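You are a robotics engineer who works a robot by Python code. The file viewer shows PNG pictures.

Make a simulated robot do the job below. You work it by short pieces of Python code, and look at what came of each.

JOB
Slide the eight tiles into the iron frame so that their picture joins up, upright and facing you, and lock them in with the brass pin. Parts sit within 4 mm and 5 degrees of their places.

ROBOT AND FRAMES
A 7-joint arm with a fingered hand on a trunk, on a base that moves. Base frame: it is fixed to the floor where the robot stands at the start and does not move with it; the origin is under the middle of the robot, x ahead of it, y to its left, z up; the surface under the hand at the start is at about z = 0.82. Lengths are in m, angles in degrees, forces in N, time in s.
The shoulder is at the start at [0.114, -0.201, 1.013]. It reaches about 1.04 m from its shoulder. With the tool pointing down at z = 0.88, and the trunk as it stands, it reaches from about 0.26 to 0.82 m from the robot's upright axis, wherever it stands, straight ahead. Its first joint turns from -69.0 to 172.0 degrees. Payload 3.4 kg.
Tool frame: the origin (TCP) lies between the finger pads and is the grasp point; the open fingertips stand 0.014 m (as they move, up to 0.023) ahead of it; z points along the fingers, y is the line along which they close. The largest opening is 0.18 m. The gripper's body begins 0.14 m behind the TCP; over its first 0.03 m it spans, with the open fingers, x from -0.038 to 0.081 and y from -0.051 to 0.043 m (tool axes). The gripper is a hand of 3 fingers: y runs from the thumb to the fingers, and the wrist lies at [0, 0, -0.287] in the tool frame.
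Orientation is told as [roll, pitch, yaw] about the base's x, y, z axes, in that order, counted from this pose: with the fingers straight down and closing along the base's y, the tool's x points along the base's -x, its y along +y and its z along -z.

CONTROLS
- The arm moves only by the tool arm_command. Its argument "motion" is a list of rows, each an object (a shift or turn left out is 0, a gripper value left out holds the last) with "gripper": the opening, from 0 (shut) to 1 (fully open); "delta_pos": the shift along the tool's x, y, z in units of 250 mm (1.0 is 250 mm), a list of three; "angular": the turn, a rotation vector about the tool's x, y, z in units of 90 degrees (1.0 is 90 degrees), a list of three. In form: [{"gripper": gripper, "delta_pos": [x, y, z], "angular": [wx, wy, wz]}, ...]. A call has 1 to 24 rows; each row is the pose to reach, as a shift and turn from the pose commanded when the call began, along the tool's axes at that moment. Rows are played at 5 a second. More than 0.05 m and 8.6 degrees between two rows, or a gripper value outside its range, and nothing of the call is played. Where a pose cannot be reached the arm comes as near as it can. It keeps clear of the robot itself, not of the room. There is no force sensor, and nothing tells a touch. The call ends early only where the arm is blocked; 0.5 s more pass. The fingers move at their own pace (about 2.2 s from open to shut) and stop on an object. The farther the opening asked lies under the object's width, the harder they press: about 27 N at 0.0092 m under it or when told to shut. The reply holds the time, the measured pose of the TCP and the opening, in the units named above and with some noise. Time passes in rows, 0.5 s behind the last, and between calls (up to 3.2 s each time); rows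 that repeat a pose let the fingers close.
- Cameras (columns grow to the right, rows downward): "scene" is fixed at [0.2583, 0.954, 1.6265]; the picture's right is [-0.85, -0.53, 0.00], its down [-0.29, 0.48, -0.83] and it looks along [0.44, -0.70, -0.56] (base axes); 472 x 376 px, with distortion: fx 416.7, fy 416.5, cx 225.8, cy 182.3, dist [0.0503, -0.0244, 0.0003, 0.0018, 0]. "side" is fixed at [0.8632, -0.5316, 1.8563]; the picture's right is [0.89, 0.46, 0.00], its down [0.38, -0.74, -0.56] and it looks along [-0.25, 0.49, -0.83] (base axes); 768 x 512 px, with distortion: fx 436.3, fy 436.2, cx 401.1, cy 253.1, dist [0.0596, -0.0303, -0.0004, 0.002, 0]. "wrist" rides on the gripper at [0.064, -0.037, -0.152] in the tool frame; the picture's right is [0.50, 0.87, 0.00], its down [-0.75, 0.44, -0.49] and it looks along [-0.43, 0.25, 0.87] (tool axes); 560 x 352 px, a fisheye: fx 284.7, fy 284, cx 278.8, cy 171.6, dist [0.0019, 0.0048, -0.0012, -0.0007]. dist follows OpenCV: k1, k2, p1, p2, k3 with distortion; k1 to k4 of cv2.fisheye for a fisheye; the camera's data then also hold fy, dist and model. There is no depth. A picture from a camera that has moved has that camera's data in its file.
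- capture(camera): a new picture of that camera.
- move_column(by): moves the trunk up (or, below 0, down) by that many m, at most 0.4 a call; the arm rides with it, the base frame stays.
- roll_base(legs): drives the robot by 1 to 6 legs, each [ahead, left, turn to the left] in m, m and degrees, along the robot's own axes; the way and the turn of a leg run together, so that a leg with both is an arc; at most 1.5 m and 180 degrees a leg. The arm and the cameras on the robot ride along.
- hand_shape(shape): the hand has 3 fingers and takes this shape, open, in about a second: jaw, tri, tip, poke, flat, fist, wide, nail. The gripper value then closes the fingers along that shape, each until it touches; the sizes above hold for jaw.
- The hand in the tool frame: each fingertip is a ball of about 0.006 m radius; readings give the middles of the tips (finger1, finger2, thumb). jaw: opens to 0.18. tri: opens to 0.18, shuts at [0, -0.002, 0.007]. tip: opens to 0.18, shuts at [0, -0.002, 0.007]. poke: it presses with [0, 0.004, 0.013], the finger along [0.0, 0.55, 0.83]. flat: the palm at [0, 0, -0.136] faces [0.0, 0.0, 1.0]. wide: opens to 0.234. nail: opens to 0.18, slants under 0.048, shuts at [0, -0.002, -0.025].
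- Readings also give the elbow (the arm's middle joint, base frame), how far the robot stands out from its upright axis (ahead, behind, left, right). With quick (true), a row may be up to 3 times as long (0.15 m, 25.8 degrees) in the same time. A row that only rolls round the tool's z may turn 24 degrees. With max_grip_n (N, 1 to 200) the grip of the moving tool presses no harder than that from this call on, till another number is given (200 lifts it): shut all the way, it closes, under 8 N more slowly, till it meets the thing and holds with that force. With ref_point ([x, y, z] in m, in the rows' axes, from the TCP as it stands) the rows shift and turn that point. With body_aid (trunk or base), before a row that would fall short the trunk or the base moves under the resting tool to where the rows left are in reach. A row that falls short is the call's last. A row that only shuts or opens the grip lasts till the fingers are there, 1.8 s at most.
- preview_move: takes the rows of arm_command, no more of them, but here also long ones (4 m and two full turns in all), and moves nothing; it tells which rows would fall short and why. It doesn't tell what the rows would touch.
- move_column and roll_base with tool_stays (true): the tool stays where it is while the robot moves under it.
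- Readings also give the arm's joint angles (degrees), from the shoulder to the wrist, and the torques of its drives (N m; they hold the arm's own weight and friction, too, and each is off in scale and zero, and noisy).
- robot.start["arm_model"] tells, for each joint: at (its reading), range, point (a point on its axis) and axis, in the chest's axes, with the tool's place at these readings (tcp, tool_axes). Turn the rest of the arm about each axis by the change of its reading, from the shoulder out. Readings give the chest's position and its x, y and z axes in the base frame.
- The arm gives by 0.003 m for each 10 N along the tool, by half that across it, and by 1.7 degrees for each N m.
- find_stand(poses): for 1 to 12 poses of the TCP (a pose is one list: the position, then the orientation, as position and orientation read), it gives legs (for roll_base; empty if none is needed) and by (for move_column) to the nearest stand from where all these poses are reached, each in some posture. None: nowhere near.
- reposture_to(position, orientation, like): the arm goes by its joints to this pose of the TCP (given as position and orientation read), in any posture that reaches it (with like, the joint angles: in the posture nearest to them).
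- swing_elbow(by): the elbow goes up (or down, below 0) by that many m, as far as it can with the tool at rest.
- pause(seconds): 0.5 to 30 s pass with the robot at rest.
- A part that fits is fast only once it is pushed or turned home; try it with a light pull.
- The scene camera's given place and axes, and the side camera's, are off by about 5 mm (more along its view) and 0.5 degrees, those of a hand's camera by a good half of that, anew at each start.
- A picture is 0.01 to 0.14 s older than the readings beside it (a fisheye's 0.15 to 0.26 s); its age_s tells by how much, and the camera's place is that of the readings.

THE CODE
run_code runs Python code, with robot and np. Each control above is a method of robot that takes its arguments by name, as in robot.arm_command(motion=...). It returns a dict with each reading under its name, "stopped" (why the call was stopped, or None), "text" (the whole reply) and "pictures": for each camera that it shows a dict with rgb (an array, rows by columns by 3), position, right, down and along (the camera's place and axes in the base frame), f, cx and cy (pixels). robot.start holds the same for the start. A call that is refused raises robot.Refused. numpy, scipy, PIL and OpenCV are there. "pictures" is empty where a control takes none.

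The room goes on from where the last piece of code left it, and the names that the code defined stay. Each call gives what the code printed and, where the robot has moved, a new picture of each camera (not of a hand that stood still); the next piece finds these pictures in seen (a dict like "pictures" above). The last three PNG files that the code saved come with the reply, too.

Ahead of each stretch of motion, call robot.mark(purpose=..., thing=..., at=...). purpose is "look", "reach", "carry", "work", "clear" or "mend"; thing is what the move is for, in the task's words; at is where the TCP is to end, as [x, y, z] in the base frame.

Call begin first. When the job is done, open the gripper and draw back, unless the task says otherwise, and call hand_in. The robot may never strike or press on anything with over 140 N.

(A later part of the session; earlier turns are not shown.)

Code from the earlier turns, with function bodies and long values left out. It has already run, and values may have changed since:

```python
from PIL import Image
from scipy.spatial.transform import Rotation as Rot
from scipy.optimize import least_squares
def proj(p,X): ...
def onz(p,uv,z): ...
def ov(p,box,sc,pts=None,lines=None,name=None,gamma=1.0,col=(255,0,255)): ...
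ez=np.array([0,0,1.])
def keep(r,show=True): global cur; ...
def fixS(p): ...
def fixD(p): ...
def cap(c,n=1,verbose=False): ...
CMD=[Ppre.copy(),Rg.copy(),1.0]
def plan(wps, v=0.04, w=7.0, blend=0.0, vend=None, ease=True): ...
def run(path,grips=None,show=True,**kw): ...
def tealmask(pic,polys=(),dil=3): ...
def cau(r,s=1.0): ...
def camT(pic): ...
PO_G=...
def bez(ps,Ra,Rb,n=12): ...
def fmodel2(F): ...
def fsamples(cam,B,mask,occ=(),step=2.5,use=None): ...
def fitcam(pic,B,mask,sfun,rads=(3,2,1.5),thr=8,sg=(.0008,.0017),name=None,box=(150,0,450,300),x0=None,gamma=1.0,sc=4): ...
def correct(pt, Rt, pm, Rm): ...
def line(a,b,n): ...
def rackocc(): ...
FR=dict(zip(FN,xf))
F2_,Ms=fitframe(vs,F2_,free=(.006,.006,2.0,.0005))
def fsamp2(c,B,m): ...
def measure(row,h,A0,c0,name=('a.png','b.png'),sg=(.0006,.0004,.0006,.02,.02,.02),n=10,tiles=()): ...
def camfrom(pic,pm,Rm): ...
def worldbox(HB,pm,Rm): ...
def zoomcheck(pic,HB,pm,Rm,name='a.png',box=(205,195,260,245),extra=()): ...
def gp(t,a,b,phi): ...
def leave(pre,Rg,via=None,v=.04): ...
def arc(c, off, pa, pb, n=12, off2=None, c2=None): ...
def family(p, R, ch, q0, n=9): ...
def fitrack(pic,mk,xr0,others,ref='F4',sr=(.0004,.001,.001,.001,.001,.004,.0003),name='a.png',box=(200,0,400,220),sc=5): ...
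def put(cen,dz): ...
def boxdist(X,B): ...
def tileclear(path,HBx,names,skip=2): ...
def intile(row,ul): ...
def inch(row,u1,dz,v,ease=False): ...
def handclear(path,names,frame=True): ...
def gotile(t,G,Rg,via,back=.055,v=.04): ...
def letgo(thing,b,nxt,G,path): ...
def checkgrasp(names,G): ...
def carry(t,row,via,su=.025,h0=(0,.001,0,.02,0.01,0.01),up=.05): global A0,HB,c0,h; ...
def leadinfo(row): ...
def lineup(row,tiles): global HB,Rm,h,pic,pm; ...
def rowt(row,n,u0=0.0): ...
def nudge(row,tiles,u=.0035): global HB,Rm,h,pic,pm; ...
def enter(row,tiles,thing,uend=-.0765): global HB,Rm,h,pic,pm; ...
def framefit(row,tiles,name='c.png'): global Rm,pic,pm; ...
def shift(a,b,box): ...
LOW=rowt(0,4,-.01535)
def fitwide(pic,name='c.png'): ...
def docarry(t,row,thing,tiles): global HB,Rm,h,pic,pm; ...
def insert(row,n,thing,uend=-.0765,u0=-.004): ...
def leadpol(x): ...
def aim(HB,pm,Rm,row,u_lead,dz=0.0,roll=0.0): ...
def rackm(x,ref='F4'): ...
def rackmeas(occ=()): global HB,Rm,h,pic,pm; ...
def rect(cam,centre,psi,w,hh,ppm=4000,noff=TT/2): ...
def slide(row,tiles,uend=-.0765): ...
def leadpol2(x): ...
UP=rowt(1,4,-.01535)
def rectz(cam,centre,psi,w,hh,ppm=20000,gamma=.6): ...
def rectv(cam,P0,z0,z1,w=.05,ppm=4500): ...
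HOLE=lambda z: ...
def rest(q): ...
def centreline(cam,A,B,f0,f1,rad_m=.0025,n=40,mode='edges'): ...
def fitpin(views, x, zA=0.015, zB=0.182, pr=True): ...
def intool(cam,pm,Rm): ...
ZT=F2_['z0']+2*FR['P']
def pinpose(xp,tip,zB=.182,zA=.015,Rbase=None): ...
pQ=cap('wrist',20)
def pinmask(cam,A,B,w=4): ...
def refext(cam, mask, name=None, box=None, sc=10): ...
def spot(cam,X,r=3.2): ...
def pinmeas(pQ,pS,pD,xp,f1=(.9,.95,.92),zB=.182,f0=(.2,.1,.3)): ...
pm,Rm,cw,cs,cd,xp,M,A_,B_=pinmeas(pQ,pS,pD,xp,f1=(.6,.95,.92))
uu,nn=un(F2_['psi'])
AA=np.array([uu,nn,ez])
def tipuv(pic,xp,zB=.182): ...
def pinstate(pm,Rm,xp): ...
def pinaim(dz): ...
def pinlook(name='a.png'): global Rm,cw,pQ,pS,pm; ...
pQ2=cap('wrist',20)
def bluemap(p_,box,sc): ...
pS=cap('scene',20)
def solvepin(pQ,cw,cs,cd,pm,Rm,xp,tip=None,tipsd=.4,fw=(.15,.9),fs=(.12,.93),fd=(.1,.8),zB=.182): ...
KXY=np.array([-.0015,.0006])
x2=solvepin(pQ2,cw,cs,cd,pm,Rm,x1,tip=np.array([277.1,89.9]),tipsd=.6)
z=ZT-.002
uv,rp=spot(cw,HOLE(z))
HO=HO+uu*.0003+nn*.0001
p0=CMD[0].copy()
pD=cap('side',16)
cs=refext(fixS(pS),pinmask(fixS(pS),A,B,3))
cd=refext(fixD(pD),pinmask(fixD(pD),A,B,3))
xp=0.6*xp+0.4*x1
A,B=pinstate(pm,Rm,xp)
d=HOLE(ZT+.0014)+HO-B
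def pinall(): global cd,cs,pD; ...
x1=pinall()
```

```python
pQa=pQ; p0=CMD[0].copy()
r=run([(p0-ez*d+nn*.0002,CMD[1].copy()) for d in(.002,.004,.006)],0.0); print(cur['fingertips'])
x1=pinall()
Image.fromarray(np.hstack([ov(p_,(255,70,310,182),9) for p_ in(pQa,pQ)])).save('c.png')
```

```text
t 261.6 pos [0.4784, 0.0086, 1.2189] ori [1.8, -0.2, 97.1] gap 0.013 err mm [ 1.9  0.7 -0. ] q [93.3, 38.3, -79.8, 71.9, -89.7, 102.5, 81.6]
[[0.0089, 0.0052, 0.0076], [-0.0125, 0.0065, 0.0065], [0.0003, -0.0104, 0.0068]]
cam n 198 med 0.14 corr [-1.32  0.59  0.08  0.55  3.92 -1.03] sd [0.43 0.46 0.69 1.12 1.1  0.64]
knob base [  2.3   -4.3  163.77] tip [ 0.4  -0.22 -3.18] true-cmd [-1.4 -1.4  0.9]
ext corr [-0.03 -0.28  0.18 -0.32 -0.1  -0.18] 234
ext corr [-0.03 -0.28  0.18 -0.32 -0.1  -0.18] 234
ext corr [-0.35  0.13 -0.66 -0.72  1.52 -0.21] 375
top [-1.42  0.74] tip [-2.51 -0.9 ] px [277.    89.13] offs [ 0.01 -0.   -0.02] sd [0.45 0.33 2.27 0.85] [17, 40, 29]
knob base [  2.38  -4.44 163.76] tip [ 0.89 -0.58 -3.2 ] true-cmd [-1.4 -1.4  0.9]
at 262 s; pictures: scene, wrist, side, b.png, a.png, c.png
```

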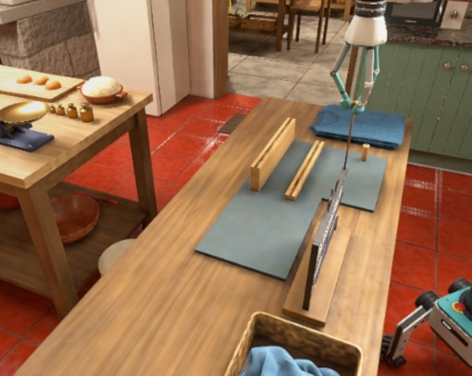

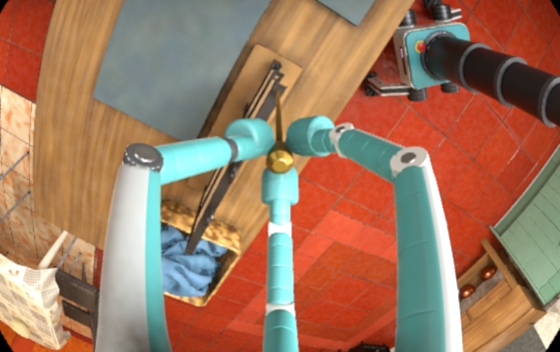

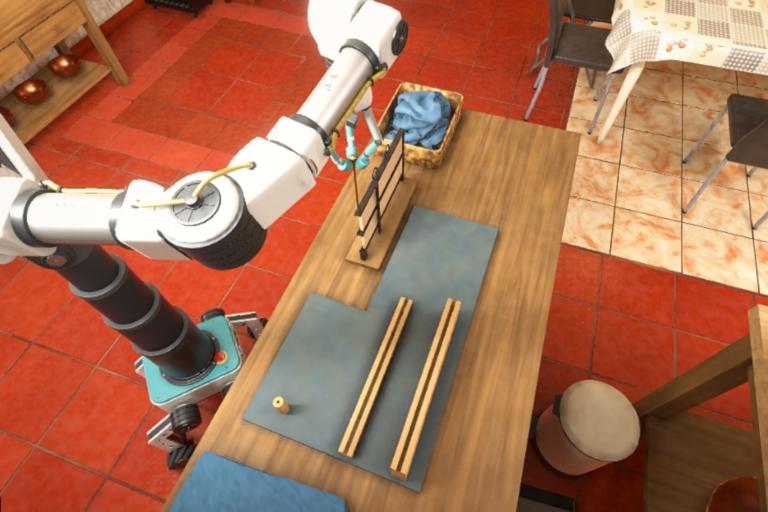

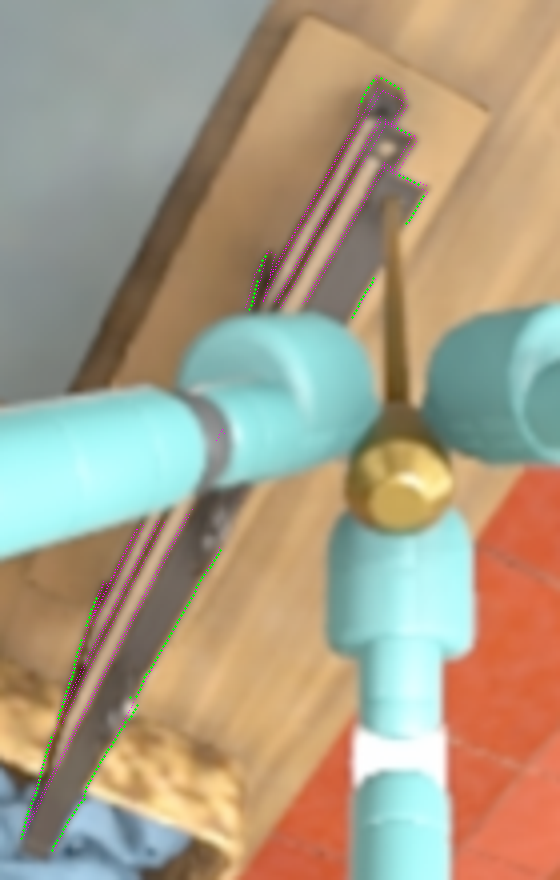

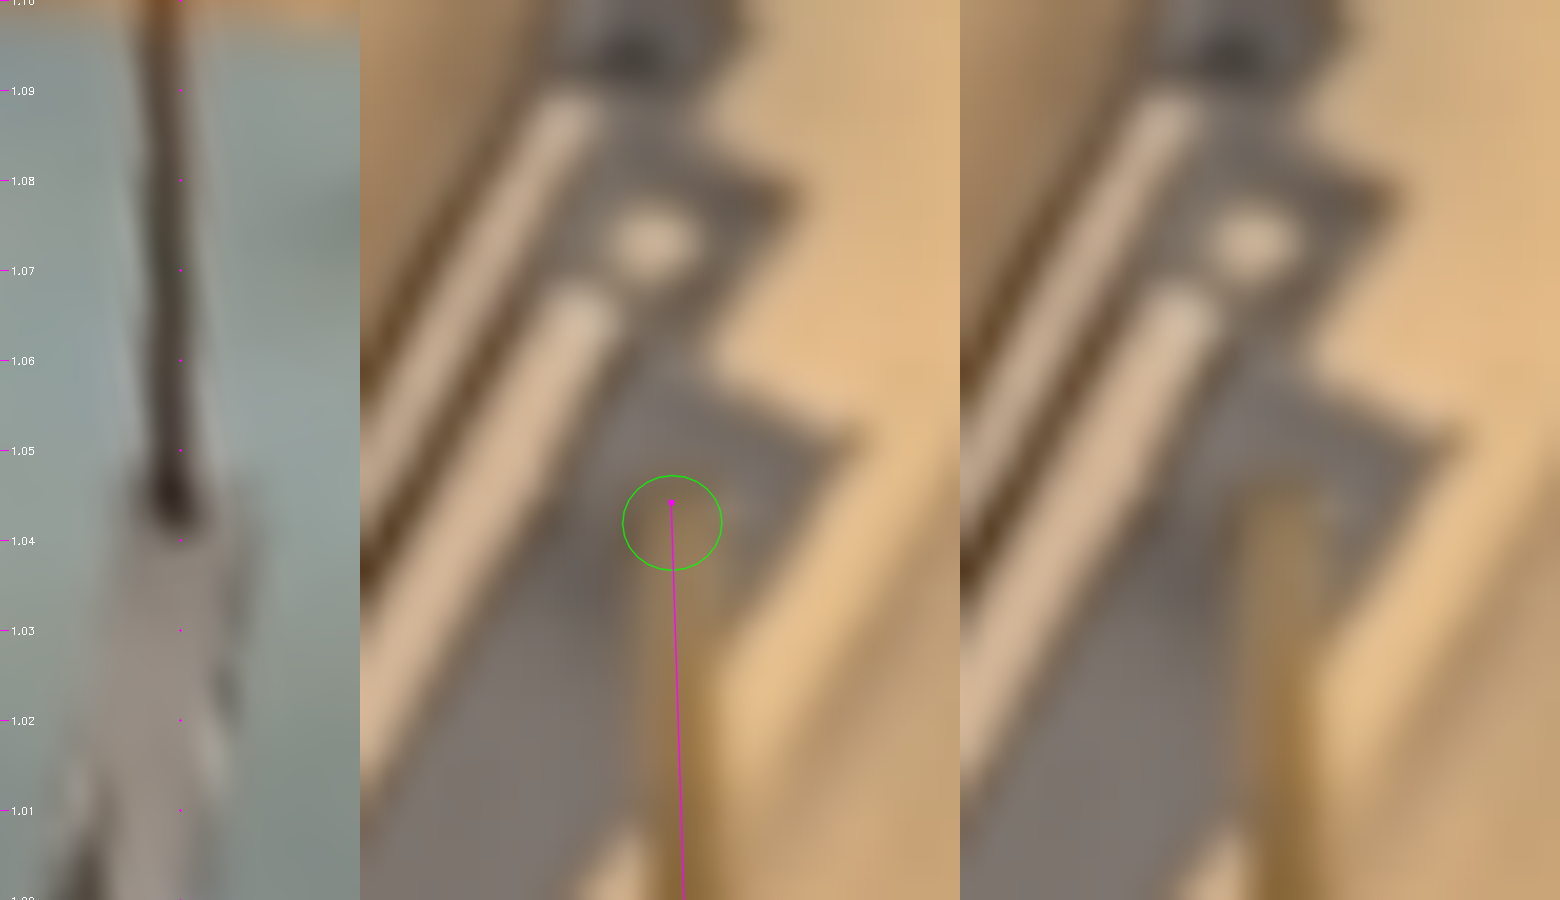

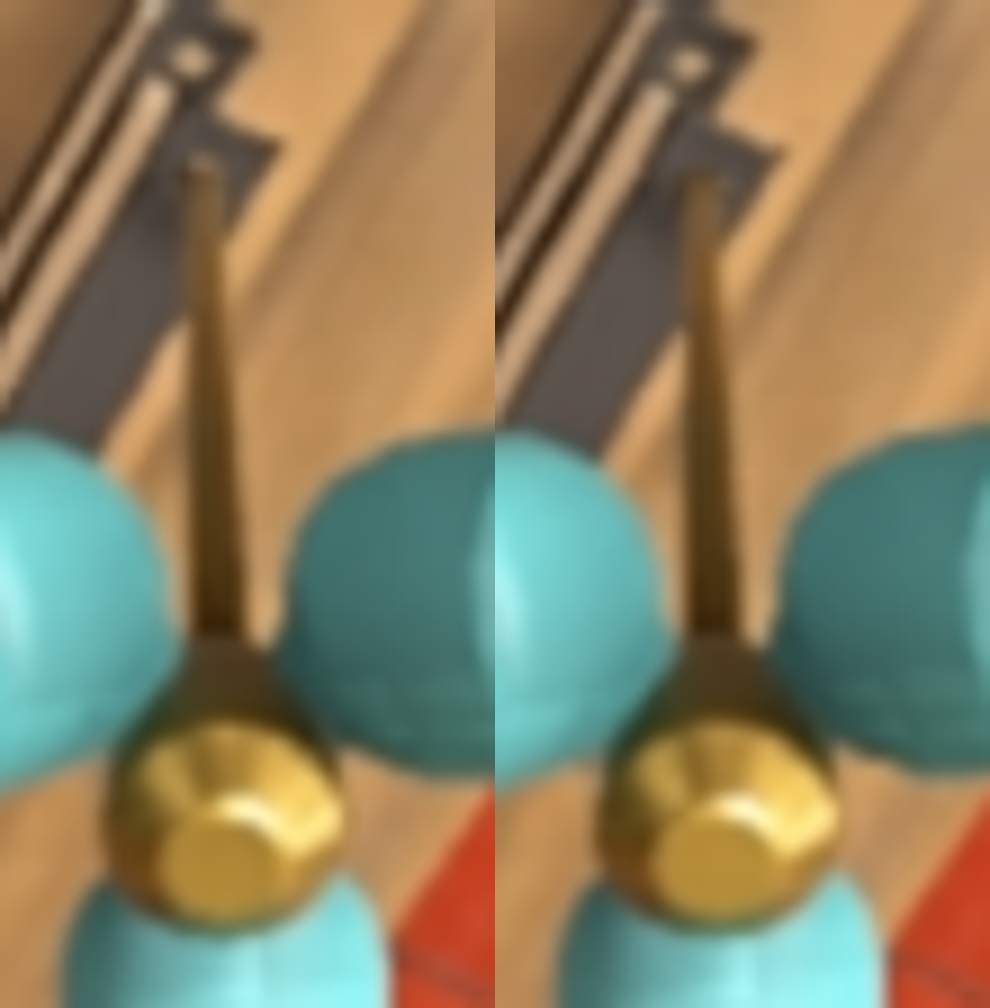

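```python
xp=0.5*xp+0.5*x1
A,B=pinstate(pm,Rm,xp); tgt=B*np.array([1,1,0])*.5+(HOLE(0)+HO)*.5
def pinaim(dz,xy=None): return correct(*pinpose(xp,(HOLE(0)+HO if xy is None else xy)+ez*(ZT+dz)),pm,Rm)
b_=pinaim(-.018,tgt); p0,R0=CMD[0].copy(),CMD[1].copy()
path=[(p0-ez*.002,R0)]+bez([p0-ez*.002,b_[0]],R0,b_[1],5)
r=run(path,0.0); print(cur['fingertips'])
x1=pinall()
Image.fromarray(np.hstack([ov(pQ,(255,70,310,182),9),rectv(cd,HOLE(0),.94,1.142,w=.05,ppm=5000)[:1008]])).save('c.png')
```

```text
knob base [  2.34  -4.37 163.77] tip [ 0.64 -0.4  -3.19] true-cmd [-1.4 -1.4  0.9]
t 263.1 pos [0.4735, 0.0088, 1.2051] ori [0.6, 0.3, 97.1] gap 0.013 err mm [ 1.7 -0.7  0.9] q [92.4, 38.1, -80.5, 73.8, -90.9, 101.4, 83.2]
[[0.0089, 0.0052, 0.0076], [-0.0125, 0.0065, 0.0065], [0.0003, -0.0104, 0.0068]]
cam n 198 med 0.12 corr [ 0.77  1.07 -0.61 -0.47  2.52 -2.02] sd [0.42 0.47 0.7  1.12 1.16 0.63]
knob base [  1.36  -0.15 149.4 ] tip [  1.19   0.29 -17.61] true-cmd [-0.4 -1.4  1.3]
ext corr [-0.01 -0.27  0.19 -0.33 -0.09 -0.19] 231
ext corr [-0.01 -0.27  0.19 -0.33 -0.09 -0.19] 231
ext corr [-0.36  0.13 -0.66 -0.74  1.52 -0.23] 378
top [-1.65  0.52] tip [-2.99 -0.4 ] px [277.16  89.67] offs [-0.04 -0.03  0.09] sd [0.46 0.34 2.55 0.89] [15, 40, 27]
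knob base [  1.17  -0.44 149.4 ] tip [  0.96   0.6  -17.61] true-cmd [-0.4 -1.4  1.3]
at 263 s; pictures: scene, wrist, side, b.png, a.png, c.png
```

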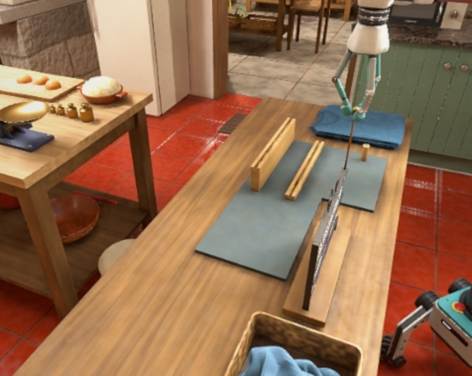

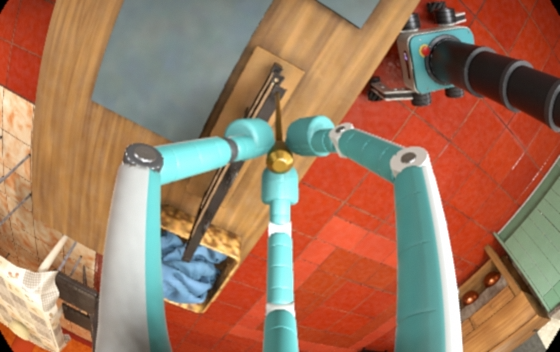

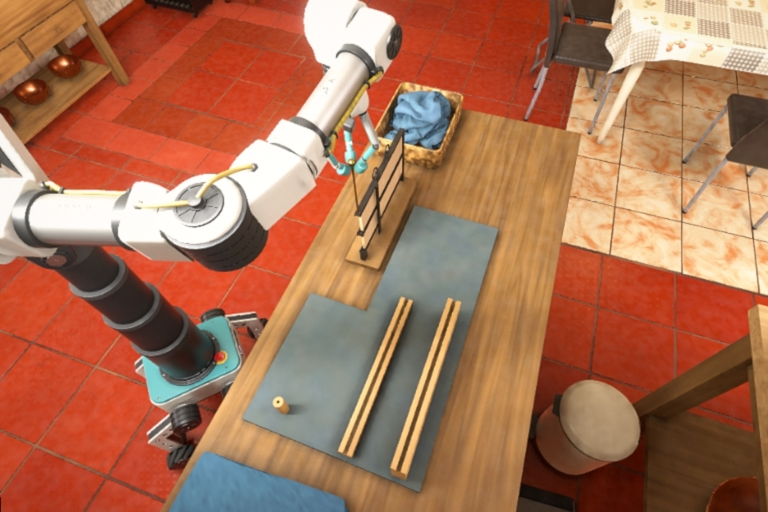

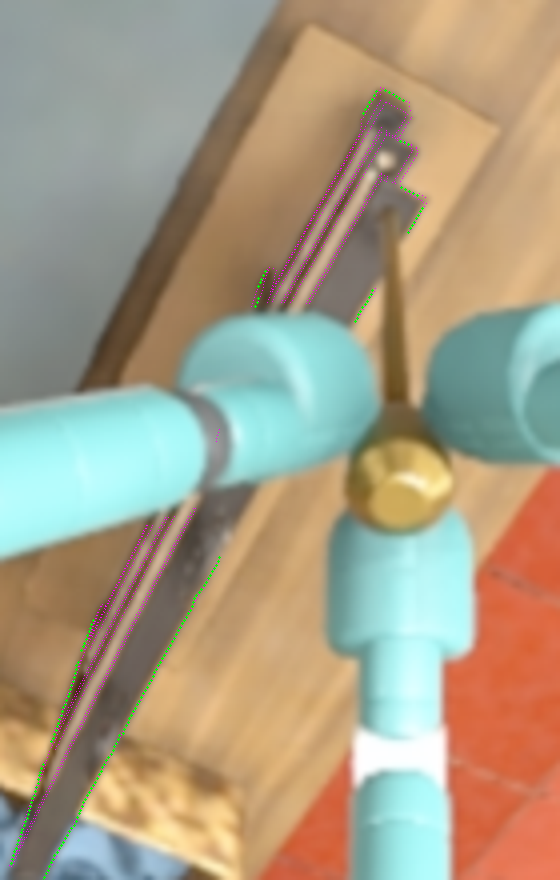

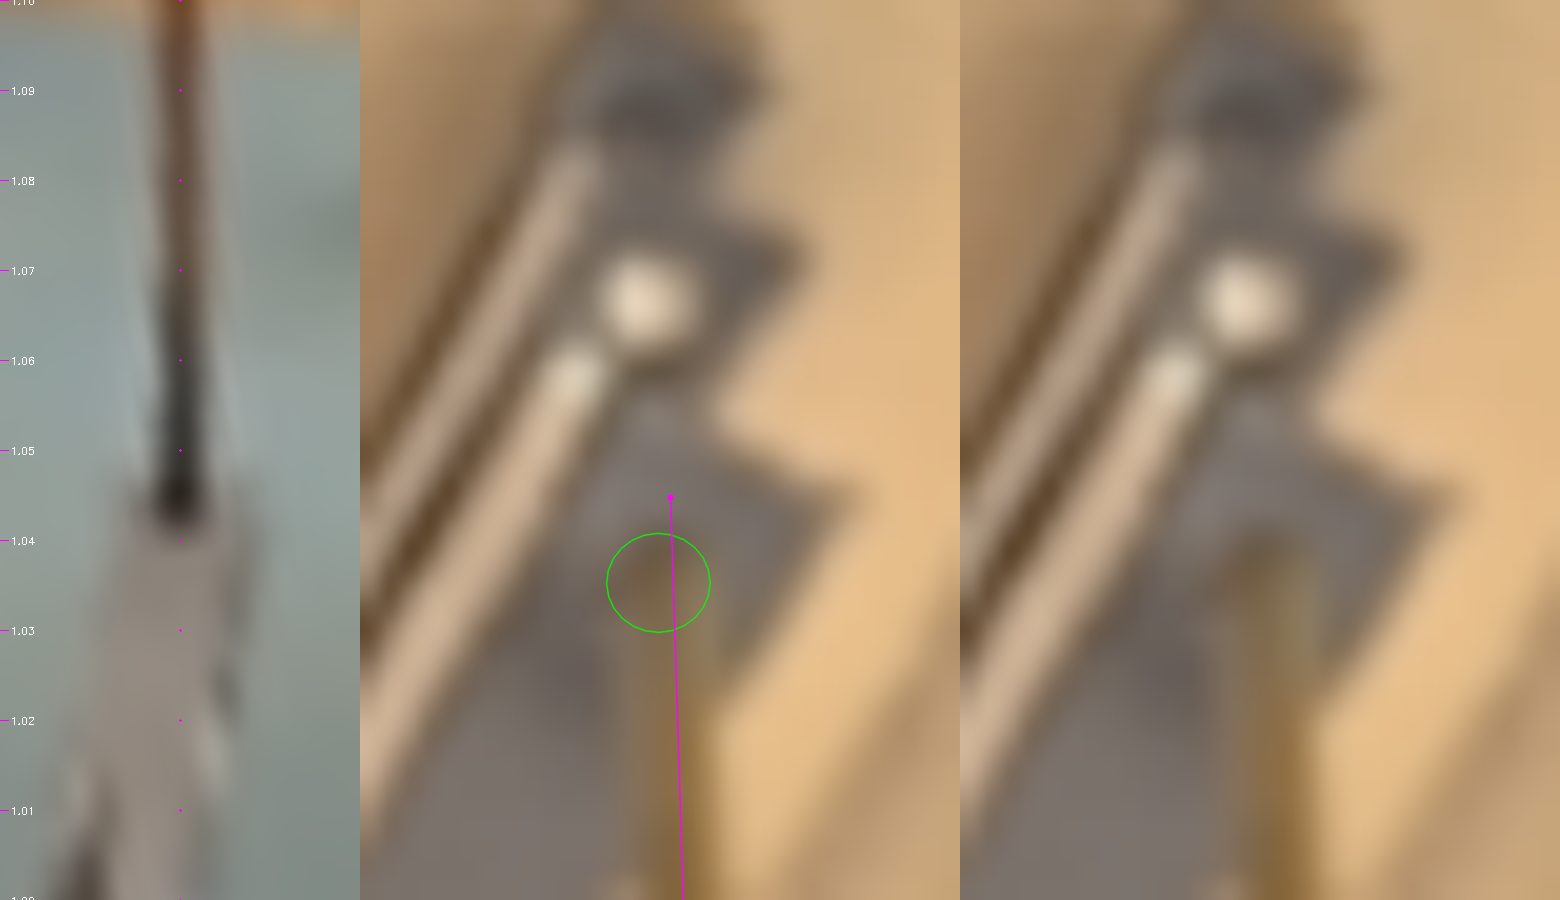

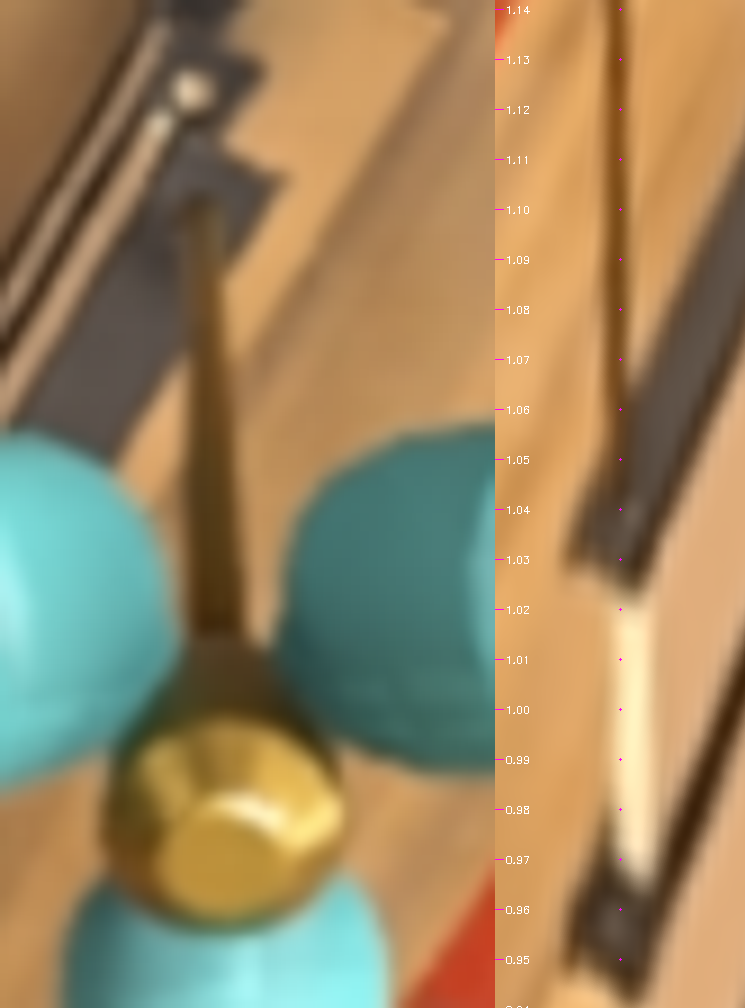

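```python
xp=0.5*xp+0.5*x1
b_=pinaim(-.0765); p0,R0=CMD[0].copy(),CMD[1].copy()
r=run(plan([(b_[0],b_[1],.010)],w=3),0.0); print(cur['fingertips'])
def pinlook2(k):
    global pQ,pm,Rm,cw,pS,pD,cs,cd
    pQ=cap('wrist',20); ct=camT(pQ); mk=tealmask(pQ,PO_G,3)|pinmask(ct,np.r_[xp[:2],.015],np.r_[xp[2:4],.182],3); mk[150:,235:330]=True
    pm,Rm,cw=fitcam(pQ,fmodel2(F2_),mk,lambda c,B,m:fsamples(c,B,m,step=1.0,occ=LOW+UP),rads=(2.5,2,1.5,1.2),thr=6,name='b.png',box=(180,40,320,260),gamma=.7,sc=4)
    A,B=pinstate(pm,Rm,xp); pS=cap('scene',12); pD=cap('side',16); cs=refext(fixS(pS),pinmask(fixS(pS),A,B,3)); cd=refext(fixD(pD),pinmask(fixD(pD),A,B,3))
    L=[(A,B)]
    for kk in range(3):
        ring=np.array([HOLE(ZT-kk*FR['P'])+HO+.0029*(uu*np.cos(t)+nn*np.sin(t)) for t in np.linspace(0,6.28,25)]); L+=[(ring[i],ring[i+1],(0,255,0)) for i in range(24)]
    I1=ov(cw,(260,70,296,130),16,pts=np.array([B]),lines=L,gamma=.7); I2=ov(cw,(260,70,296,130),16,gamma=.7)
    Image.fromarray(np.hstack([rectv(cd,HOLE(0),.86,1.10,w=.04,ppm=4000)[:960],rectv(cs,HOLE(0),.92,1.16,w=.04,ppm=4000)[:960],I1,I2])).save('a.png')
pinlook2(1)
```

```text
t 265.2 pos [0.4729, 0.0114, 1.147] ori [0.3, 0.0, 96.6] gap 0.0125 err mm [1.4 0.6 1.7] q [87.8, 38.8, -81.7, 75.4, -93.5, 96.3, 84.1]
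[[0.0089, 0.0052, 0.0076], [-0.0125, 0.0065, 0.0065], [0.0003, -0.0104, 0.0068]]
cam n 214 med 0.14 corr [-0.42  1.32 -0.08 -0.66  2.85 -2.8 ] sd [0.37 0.38 0.65 1.08 1.11 0.56]
knob base [-1.22 -0.22 91.2 ] tip [ -1.99  -0.61 -75.81] true-cmd [-1.5 -1.2  2. ]
ext corr [-0.   -0.29  0.19 -0.35 -0.04 -0.13] 219
ext corr [-0.42  0.08 -0.55 -0.73  1.49 -0.26] 363
at 265 s; pictures: scene, wrist, side, b.png, a.png
```

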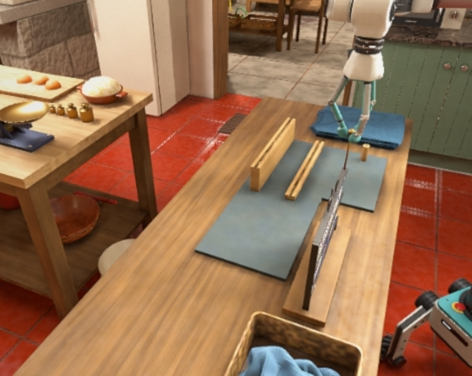

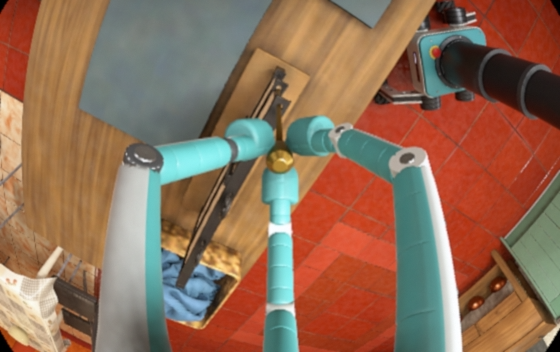

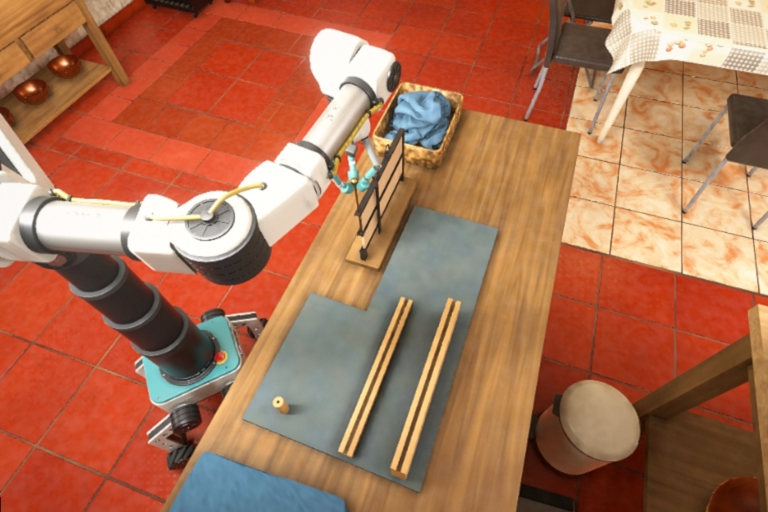

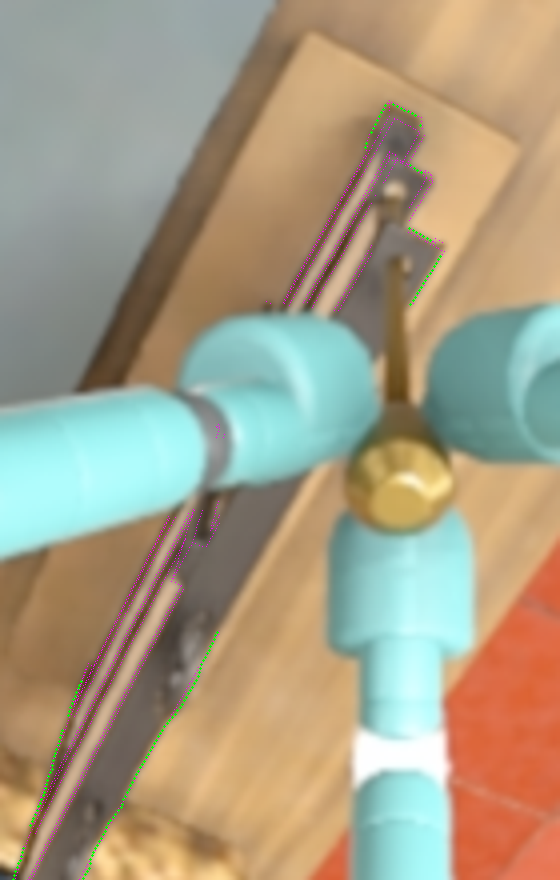

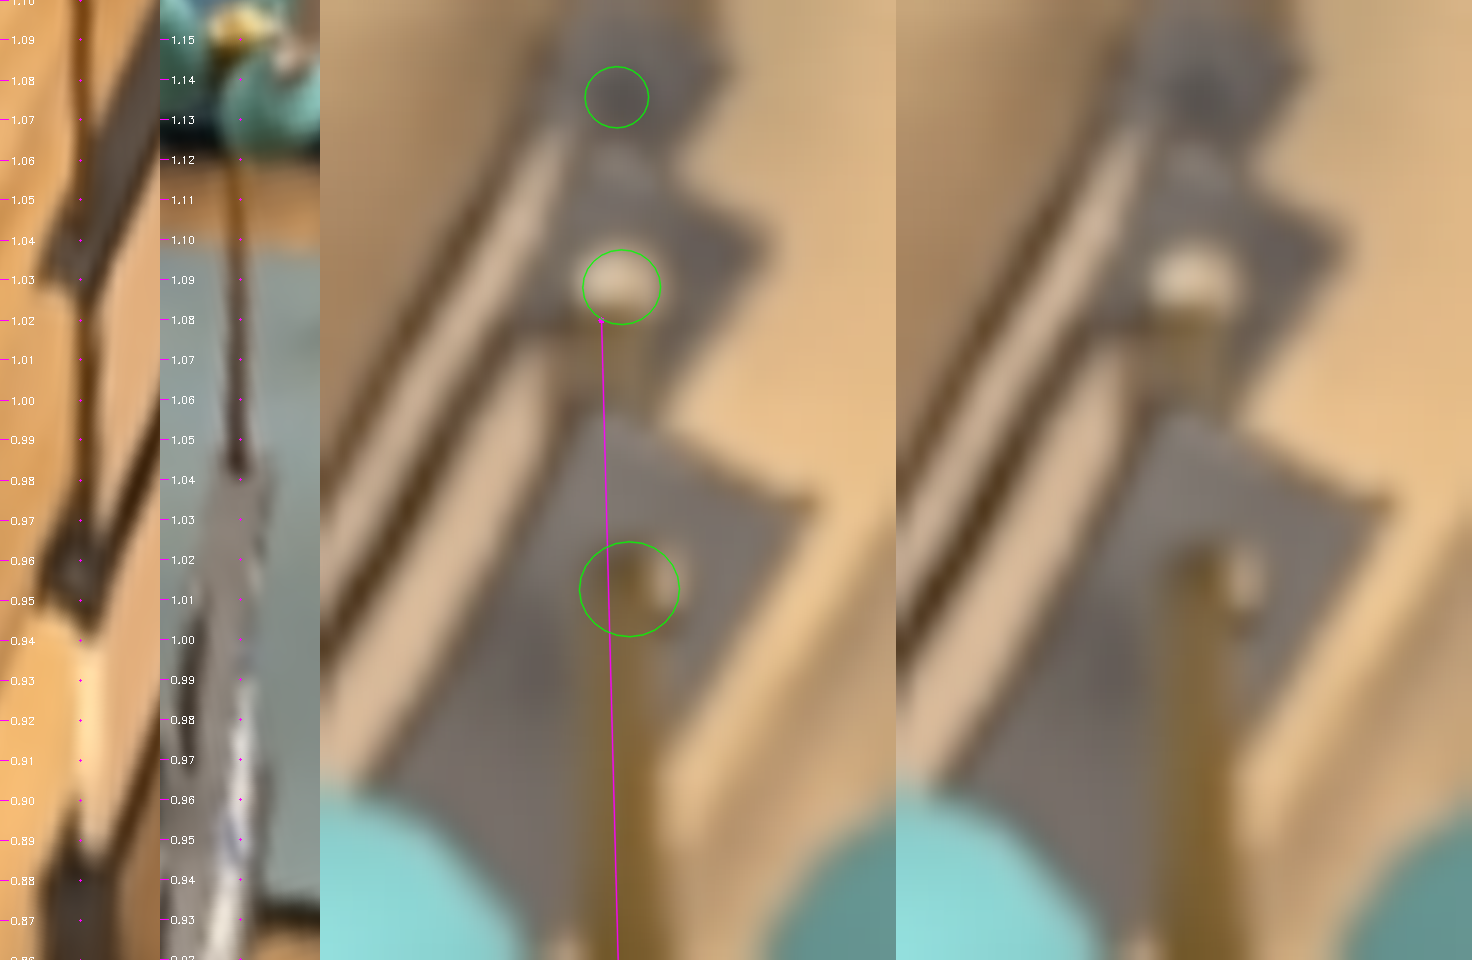

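```python
d=uu*.0016+nn*.0003-ez*.0034; p0=CMD[0].copy()
r=run([(p0+d*f,CMD[1].copy()) for f in(.6,1)],0.0); print(cur['fingertips'])
pinlook2(1)
```

```text
t 266.0 pos [0.4728, 0.0106, 1.1426] ori [0.3, 0.0, 96.6] gap 0.0125 err mm [1.4 1.4 0.7] q [87.5, 38.9, -81.8, 75.5, -93.6, 96.0, 84.2]
[[0.0089, 0.0052, 0.0076], [-0.0125, 0.0065, 0.0065], [0.0003, -0.0104, 0.0068]]
cam n 216 med 0.13 corr [ 0.06  2.04 -0.4  -0.01  3.07 -1.91] sd [0.36 0.41 0.64 1.11 1.05 0.54]
knob base [-0.45 -0.56 87.32] tip [ -1.27  -0.87 -79.69] true-cmd [-2.3 -1.9  1.5]
ext corr [ 0.02 -0.28  0.18 -0.34 -0.07 -0.19] 218
ext corr [-0.45  0.01 -0.48 -0.71  1.44 -0.26] 359
at 266 s; pictures: scene, wrist, side, b.png, a.png
```

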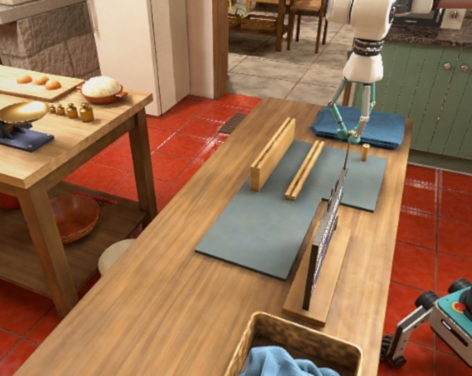

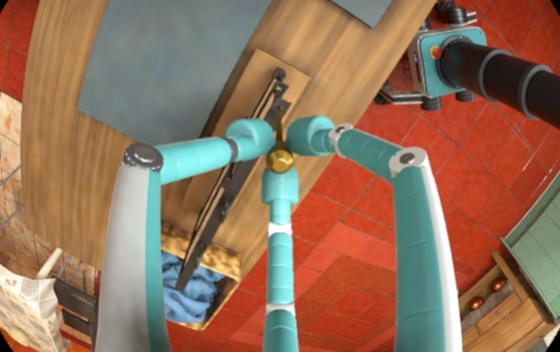

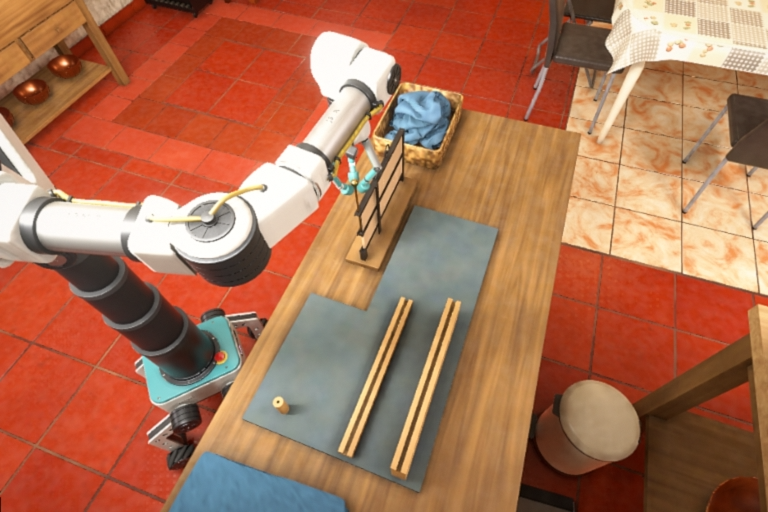

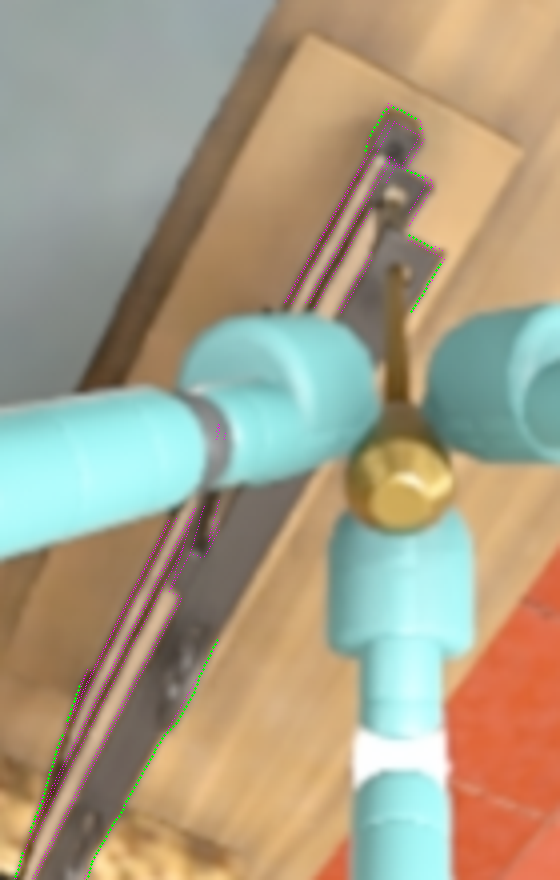

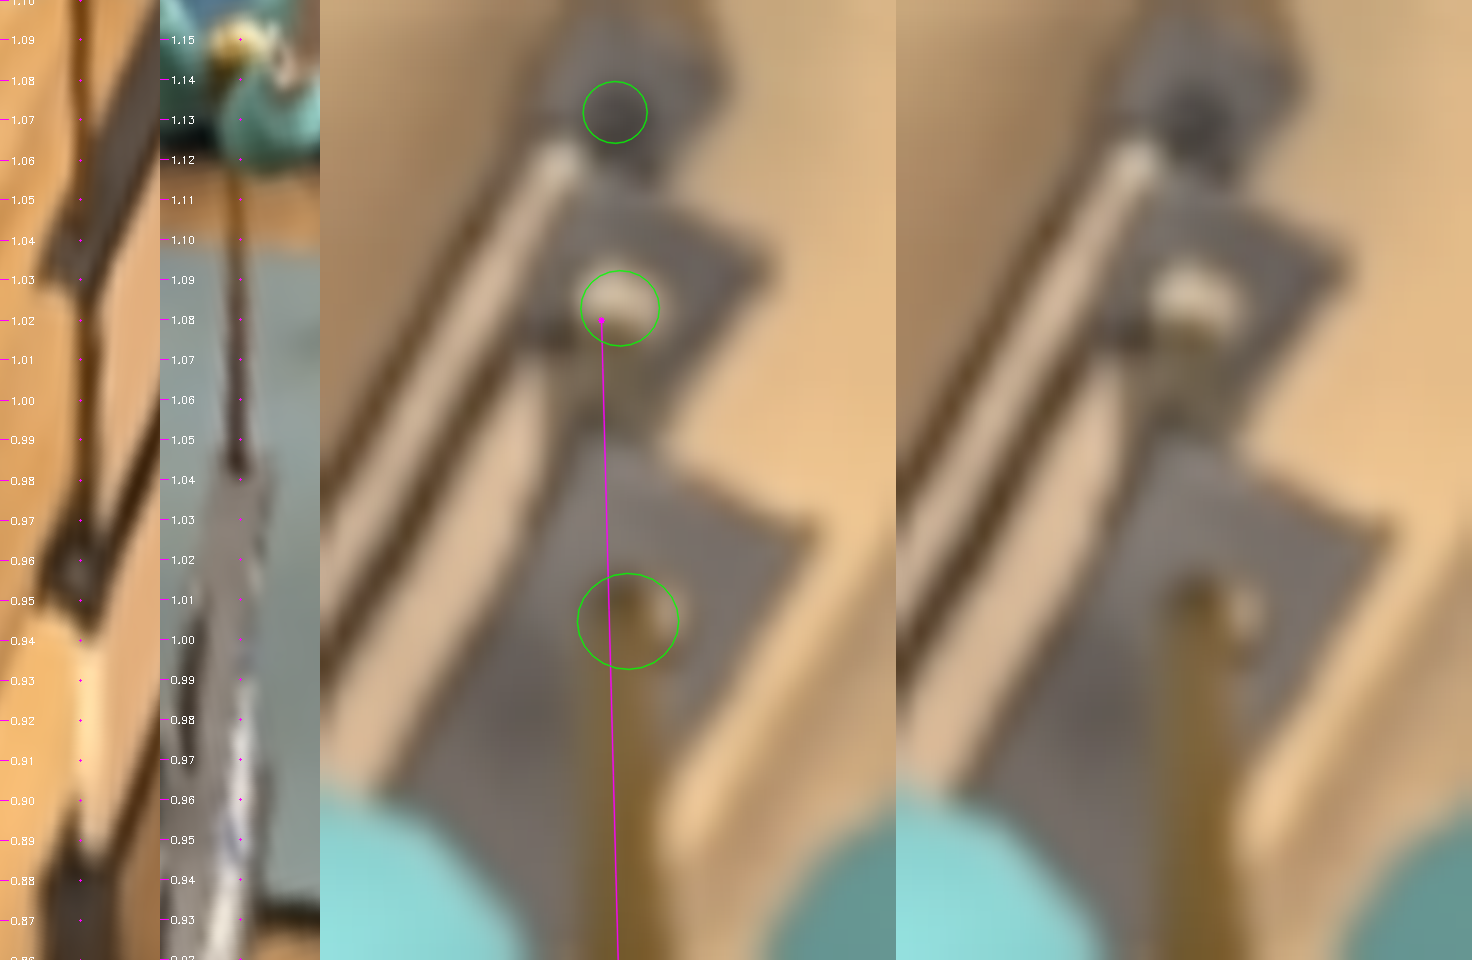

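```python
ct=camT(pQ); xp=np.r_[xp[:2],np.ravel(onz(ct,np.array([277.6,91.3]),.182))[:2]]
HO=HO-uu*.0002
A,B=pinstate(pm,Rm,xp)
b_=pinaim(-.0790); print(np.round(AA@(b_[0]-CMD[0])*1000,2),np.round(np.degrees(Rot.from_matrix(CMD[1].T@b_[1]).as_rotvec()),2))
r=run(line((CMD[0],CMD[1]),b_,2),0.0); print(cur['fingertips'])
pinlook2(1)
```

```text
knob base [-0.25 -0.56 87.32] tip [ -2.69   0.72 -79.68] true-cmd [-2.3 -1.9  1.5]
[0.03 0.67 0.73] [ 0.45  0.83 -0.27]
t 266.8 pos [0.4722, 0.0106, 1.1424] ori [-0.2, 1.1, 97.1] gap 0.0125 err mm [ 1.4  1.5 -0.3] q [87.8, 38.2, -82.2, 75.1, -93.9, 96.9, 84.0]
[[0.0089, 0.0052, 0.0076], [-0.0125, 0.0065, 0.0065], [0.0003, -0.0104, 0.0068]]
cam n 212 med 0.14 corr [ 0.83  1.17 -1.23 -0.52  2.95 -1.04] sd [0.37 0.39 0.65 1.1  1.12 0.57]
knob base [ 0.07  0.64 87.94] tip [  0.27   0.85 -79.08] true-cmd [-2.2 -1.3  1.4]
ext corr [ 0.01 -0.28  0.2  -0.35 -0.04 -0.15] 219
ext corr [-0.43  0.04 -0.54 -0.73  1.48 -0.28] 369
at 267 s; pictures: scene, wrist, side, b.png, a.png
```

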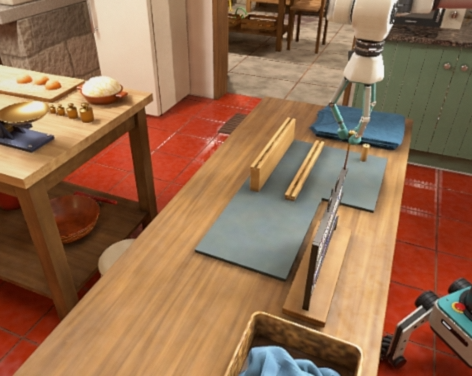

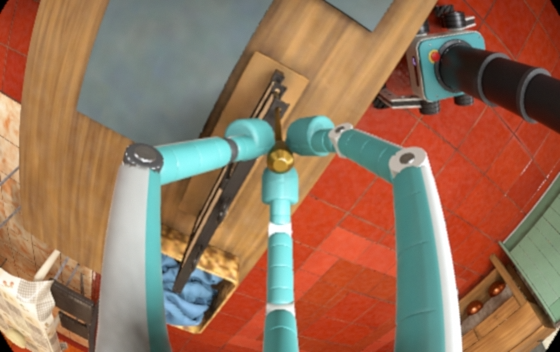

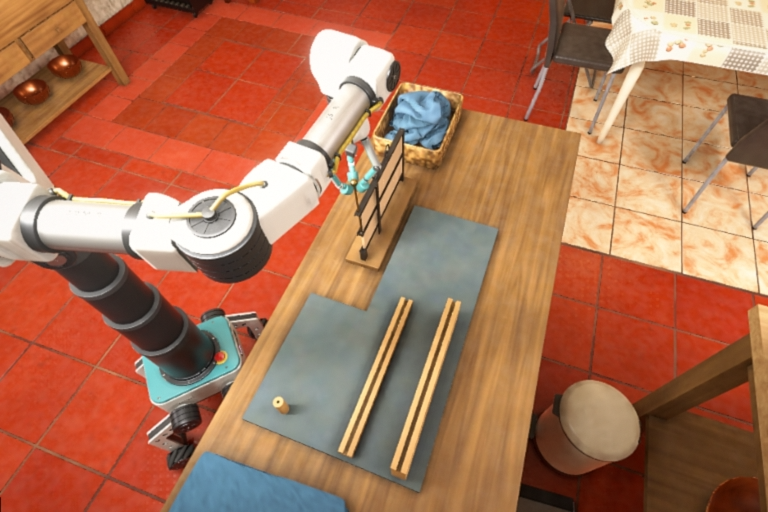

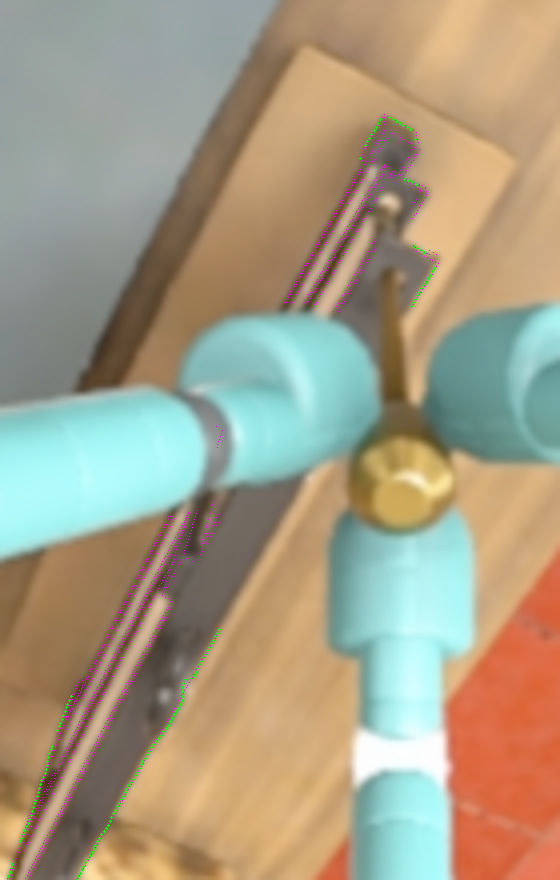

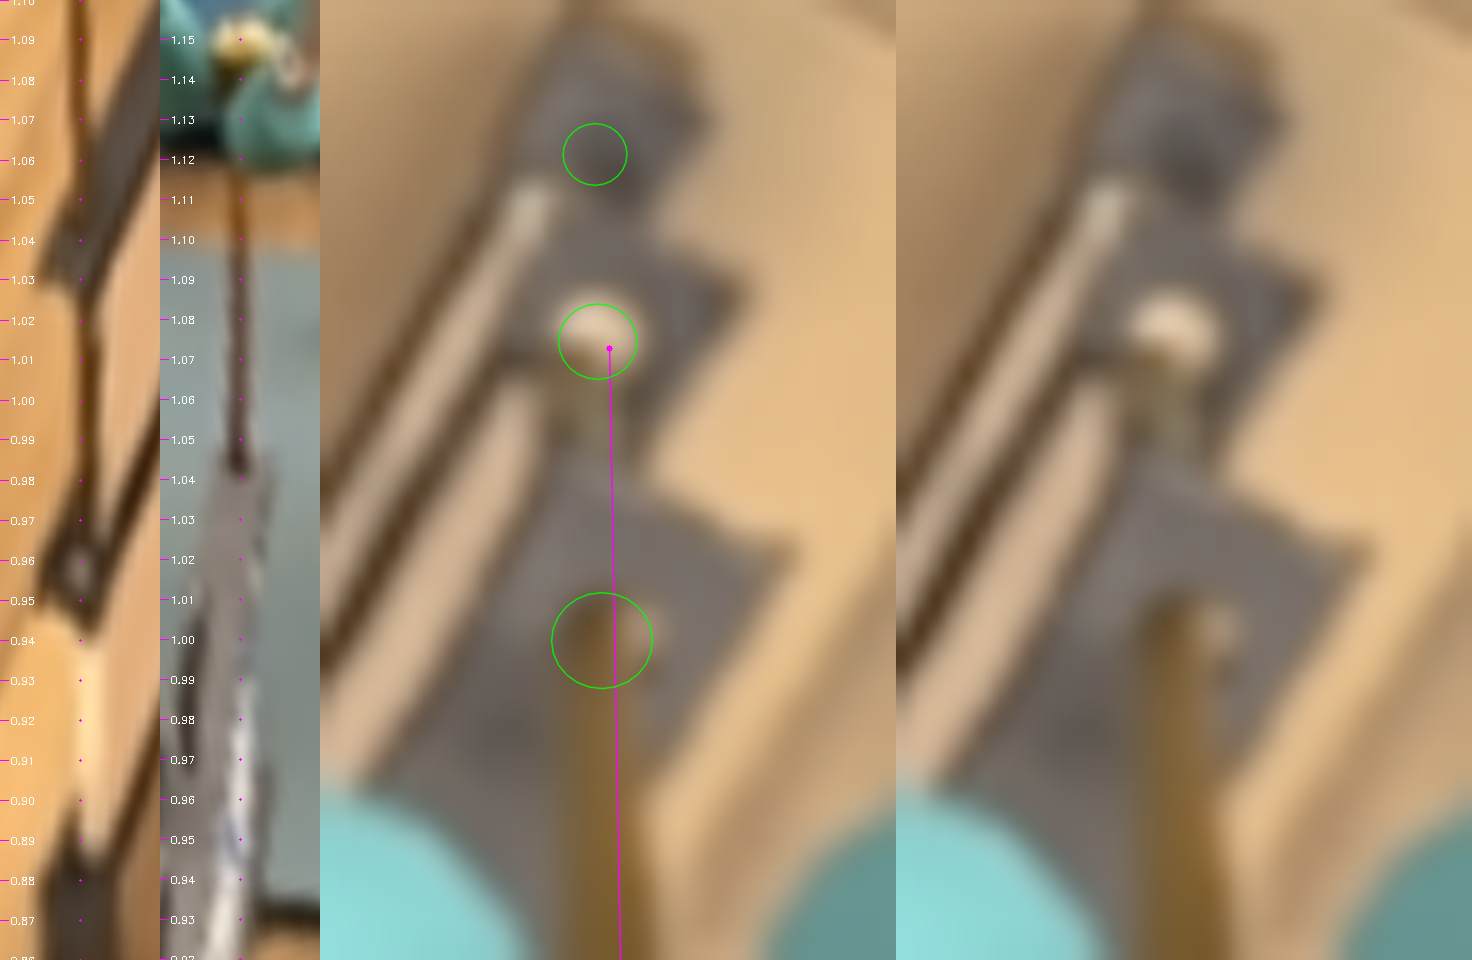

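```python
d=-uu*.0020-nn*.0002-ez*.0003
r=run([(CMD[0]+d,CMD[1].copy())],0.0); print(cur['fingertips'])
pinlook2(1)
```

```text
t 267.5 pos [0.4721, 0.0125, 1.1421] ori [-0.1, 1.3, 97.0] gap 0.0125 err mm [ 1.4  1.4 -0.3] q [87.8, 37.9, -82.3, 74.7, -94.0, 96.9, 84.0]
[[0.0089, 0.0052, 0.0076], [-0.0125, 0.0065, 0.0065], [0.0003, -0.0104, 0.0068]]
cam n 215 med 0.11 corr [-0.45  1.04 -0.17 -0.42  2.81 -2.22] sd [0.36 0.39 0.64 1.08 1.06 0.56]
knob base [-0.65  0.2  85.28] tip [  0.35   0.3  -81.75] true-cmd [-1.  -1.5 -1. ]
ext corr [ 0.03 -0.28  0.21 -0.36 -0.04 -0.17] 219
ext corr [-0.44 -0.   -0.47 -0.7   1.43 -0.24] 361
at 268 s; pictures: scene, wrist, side, b.png, a.png
```

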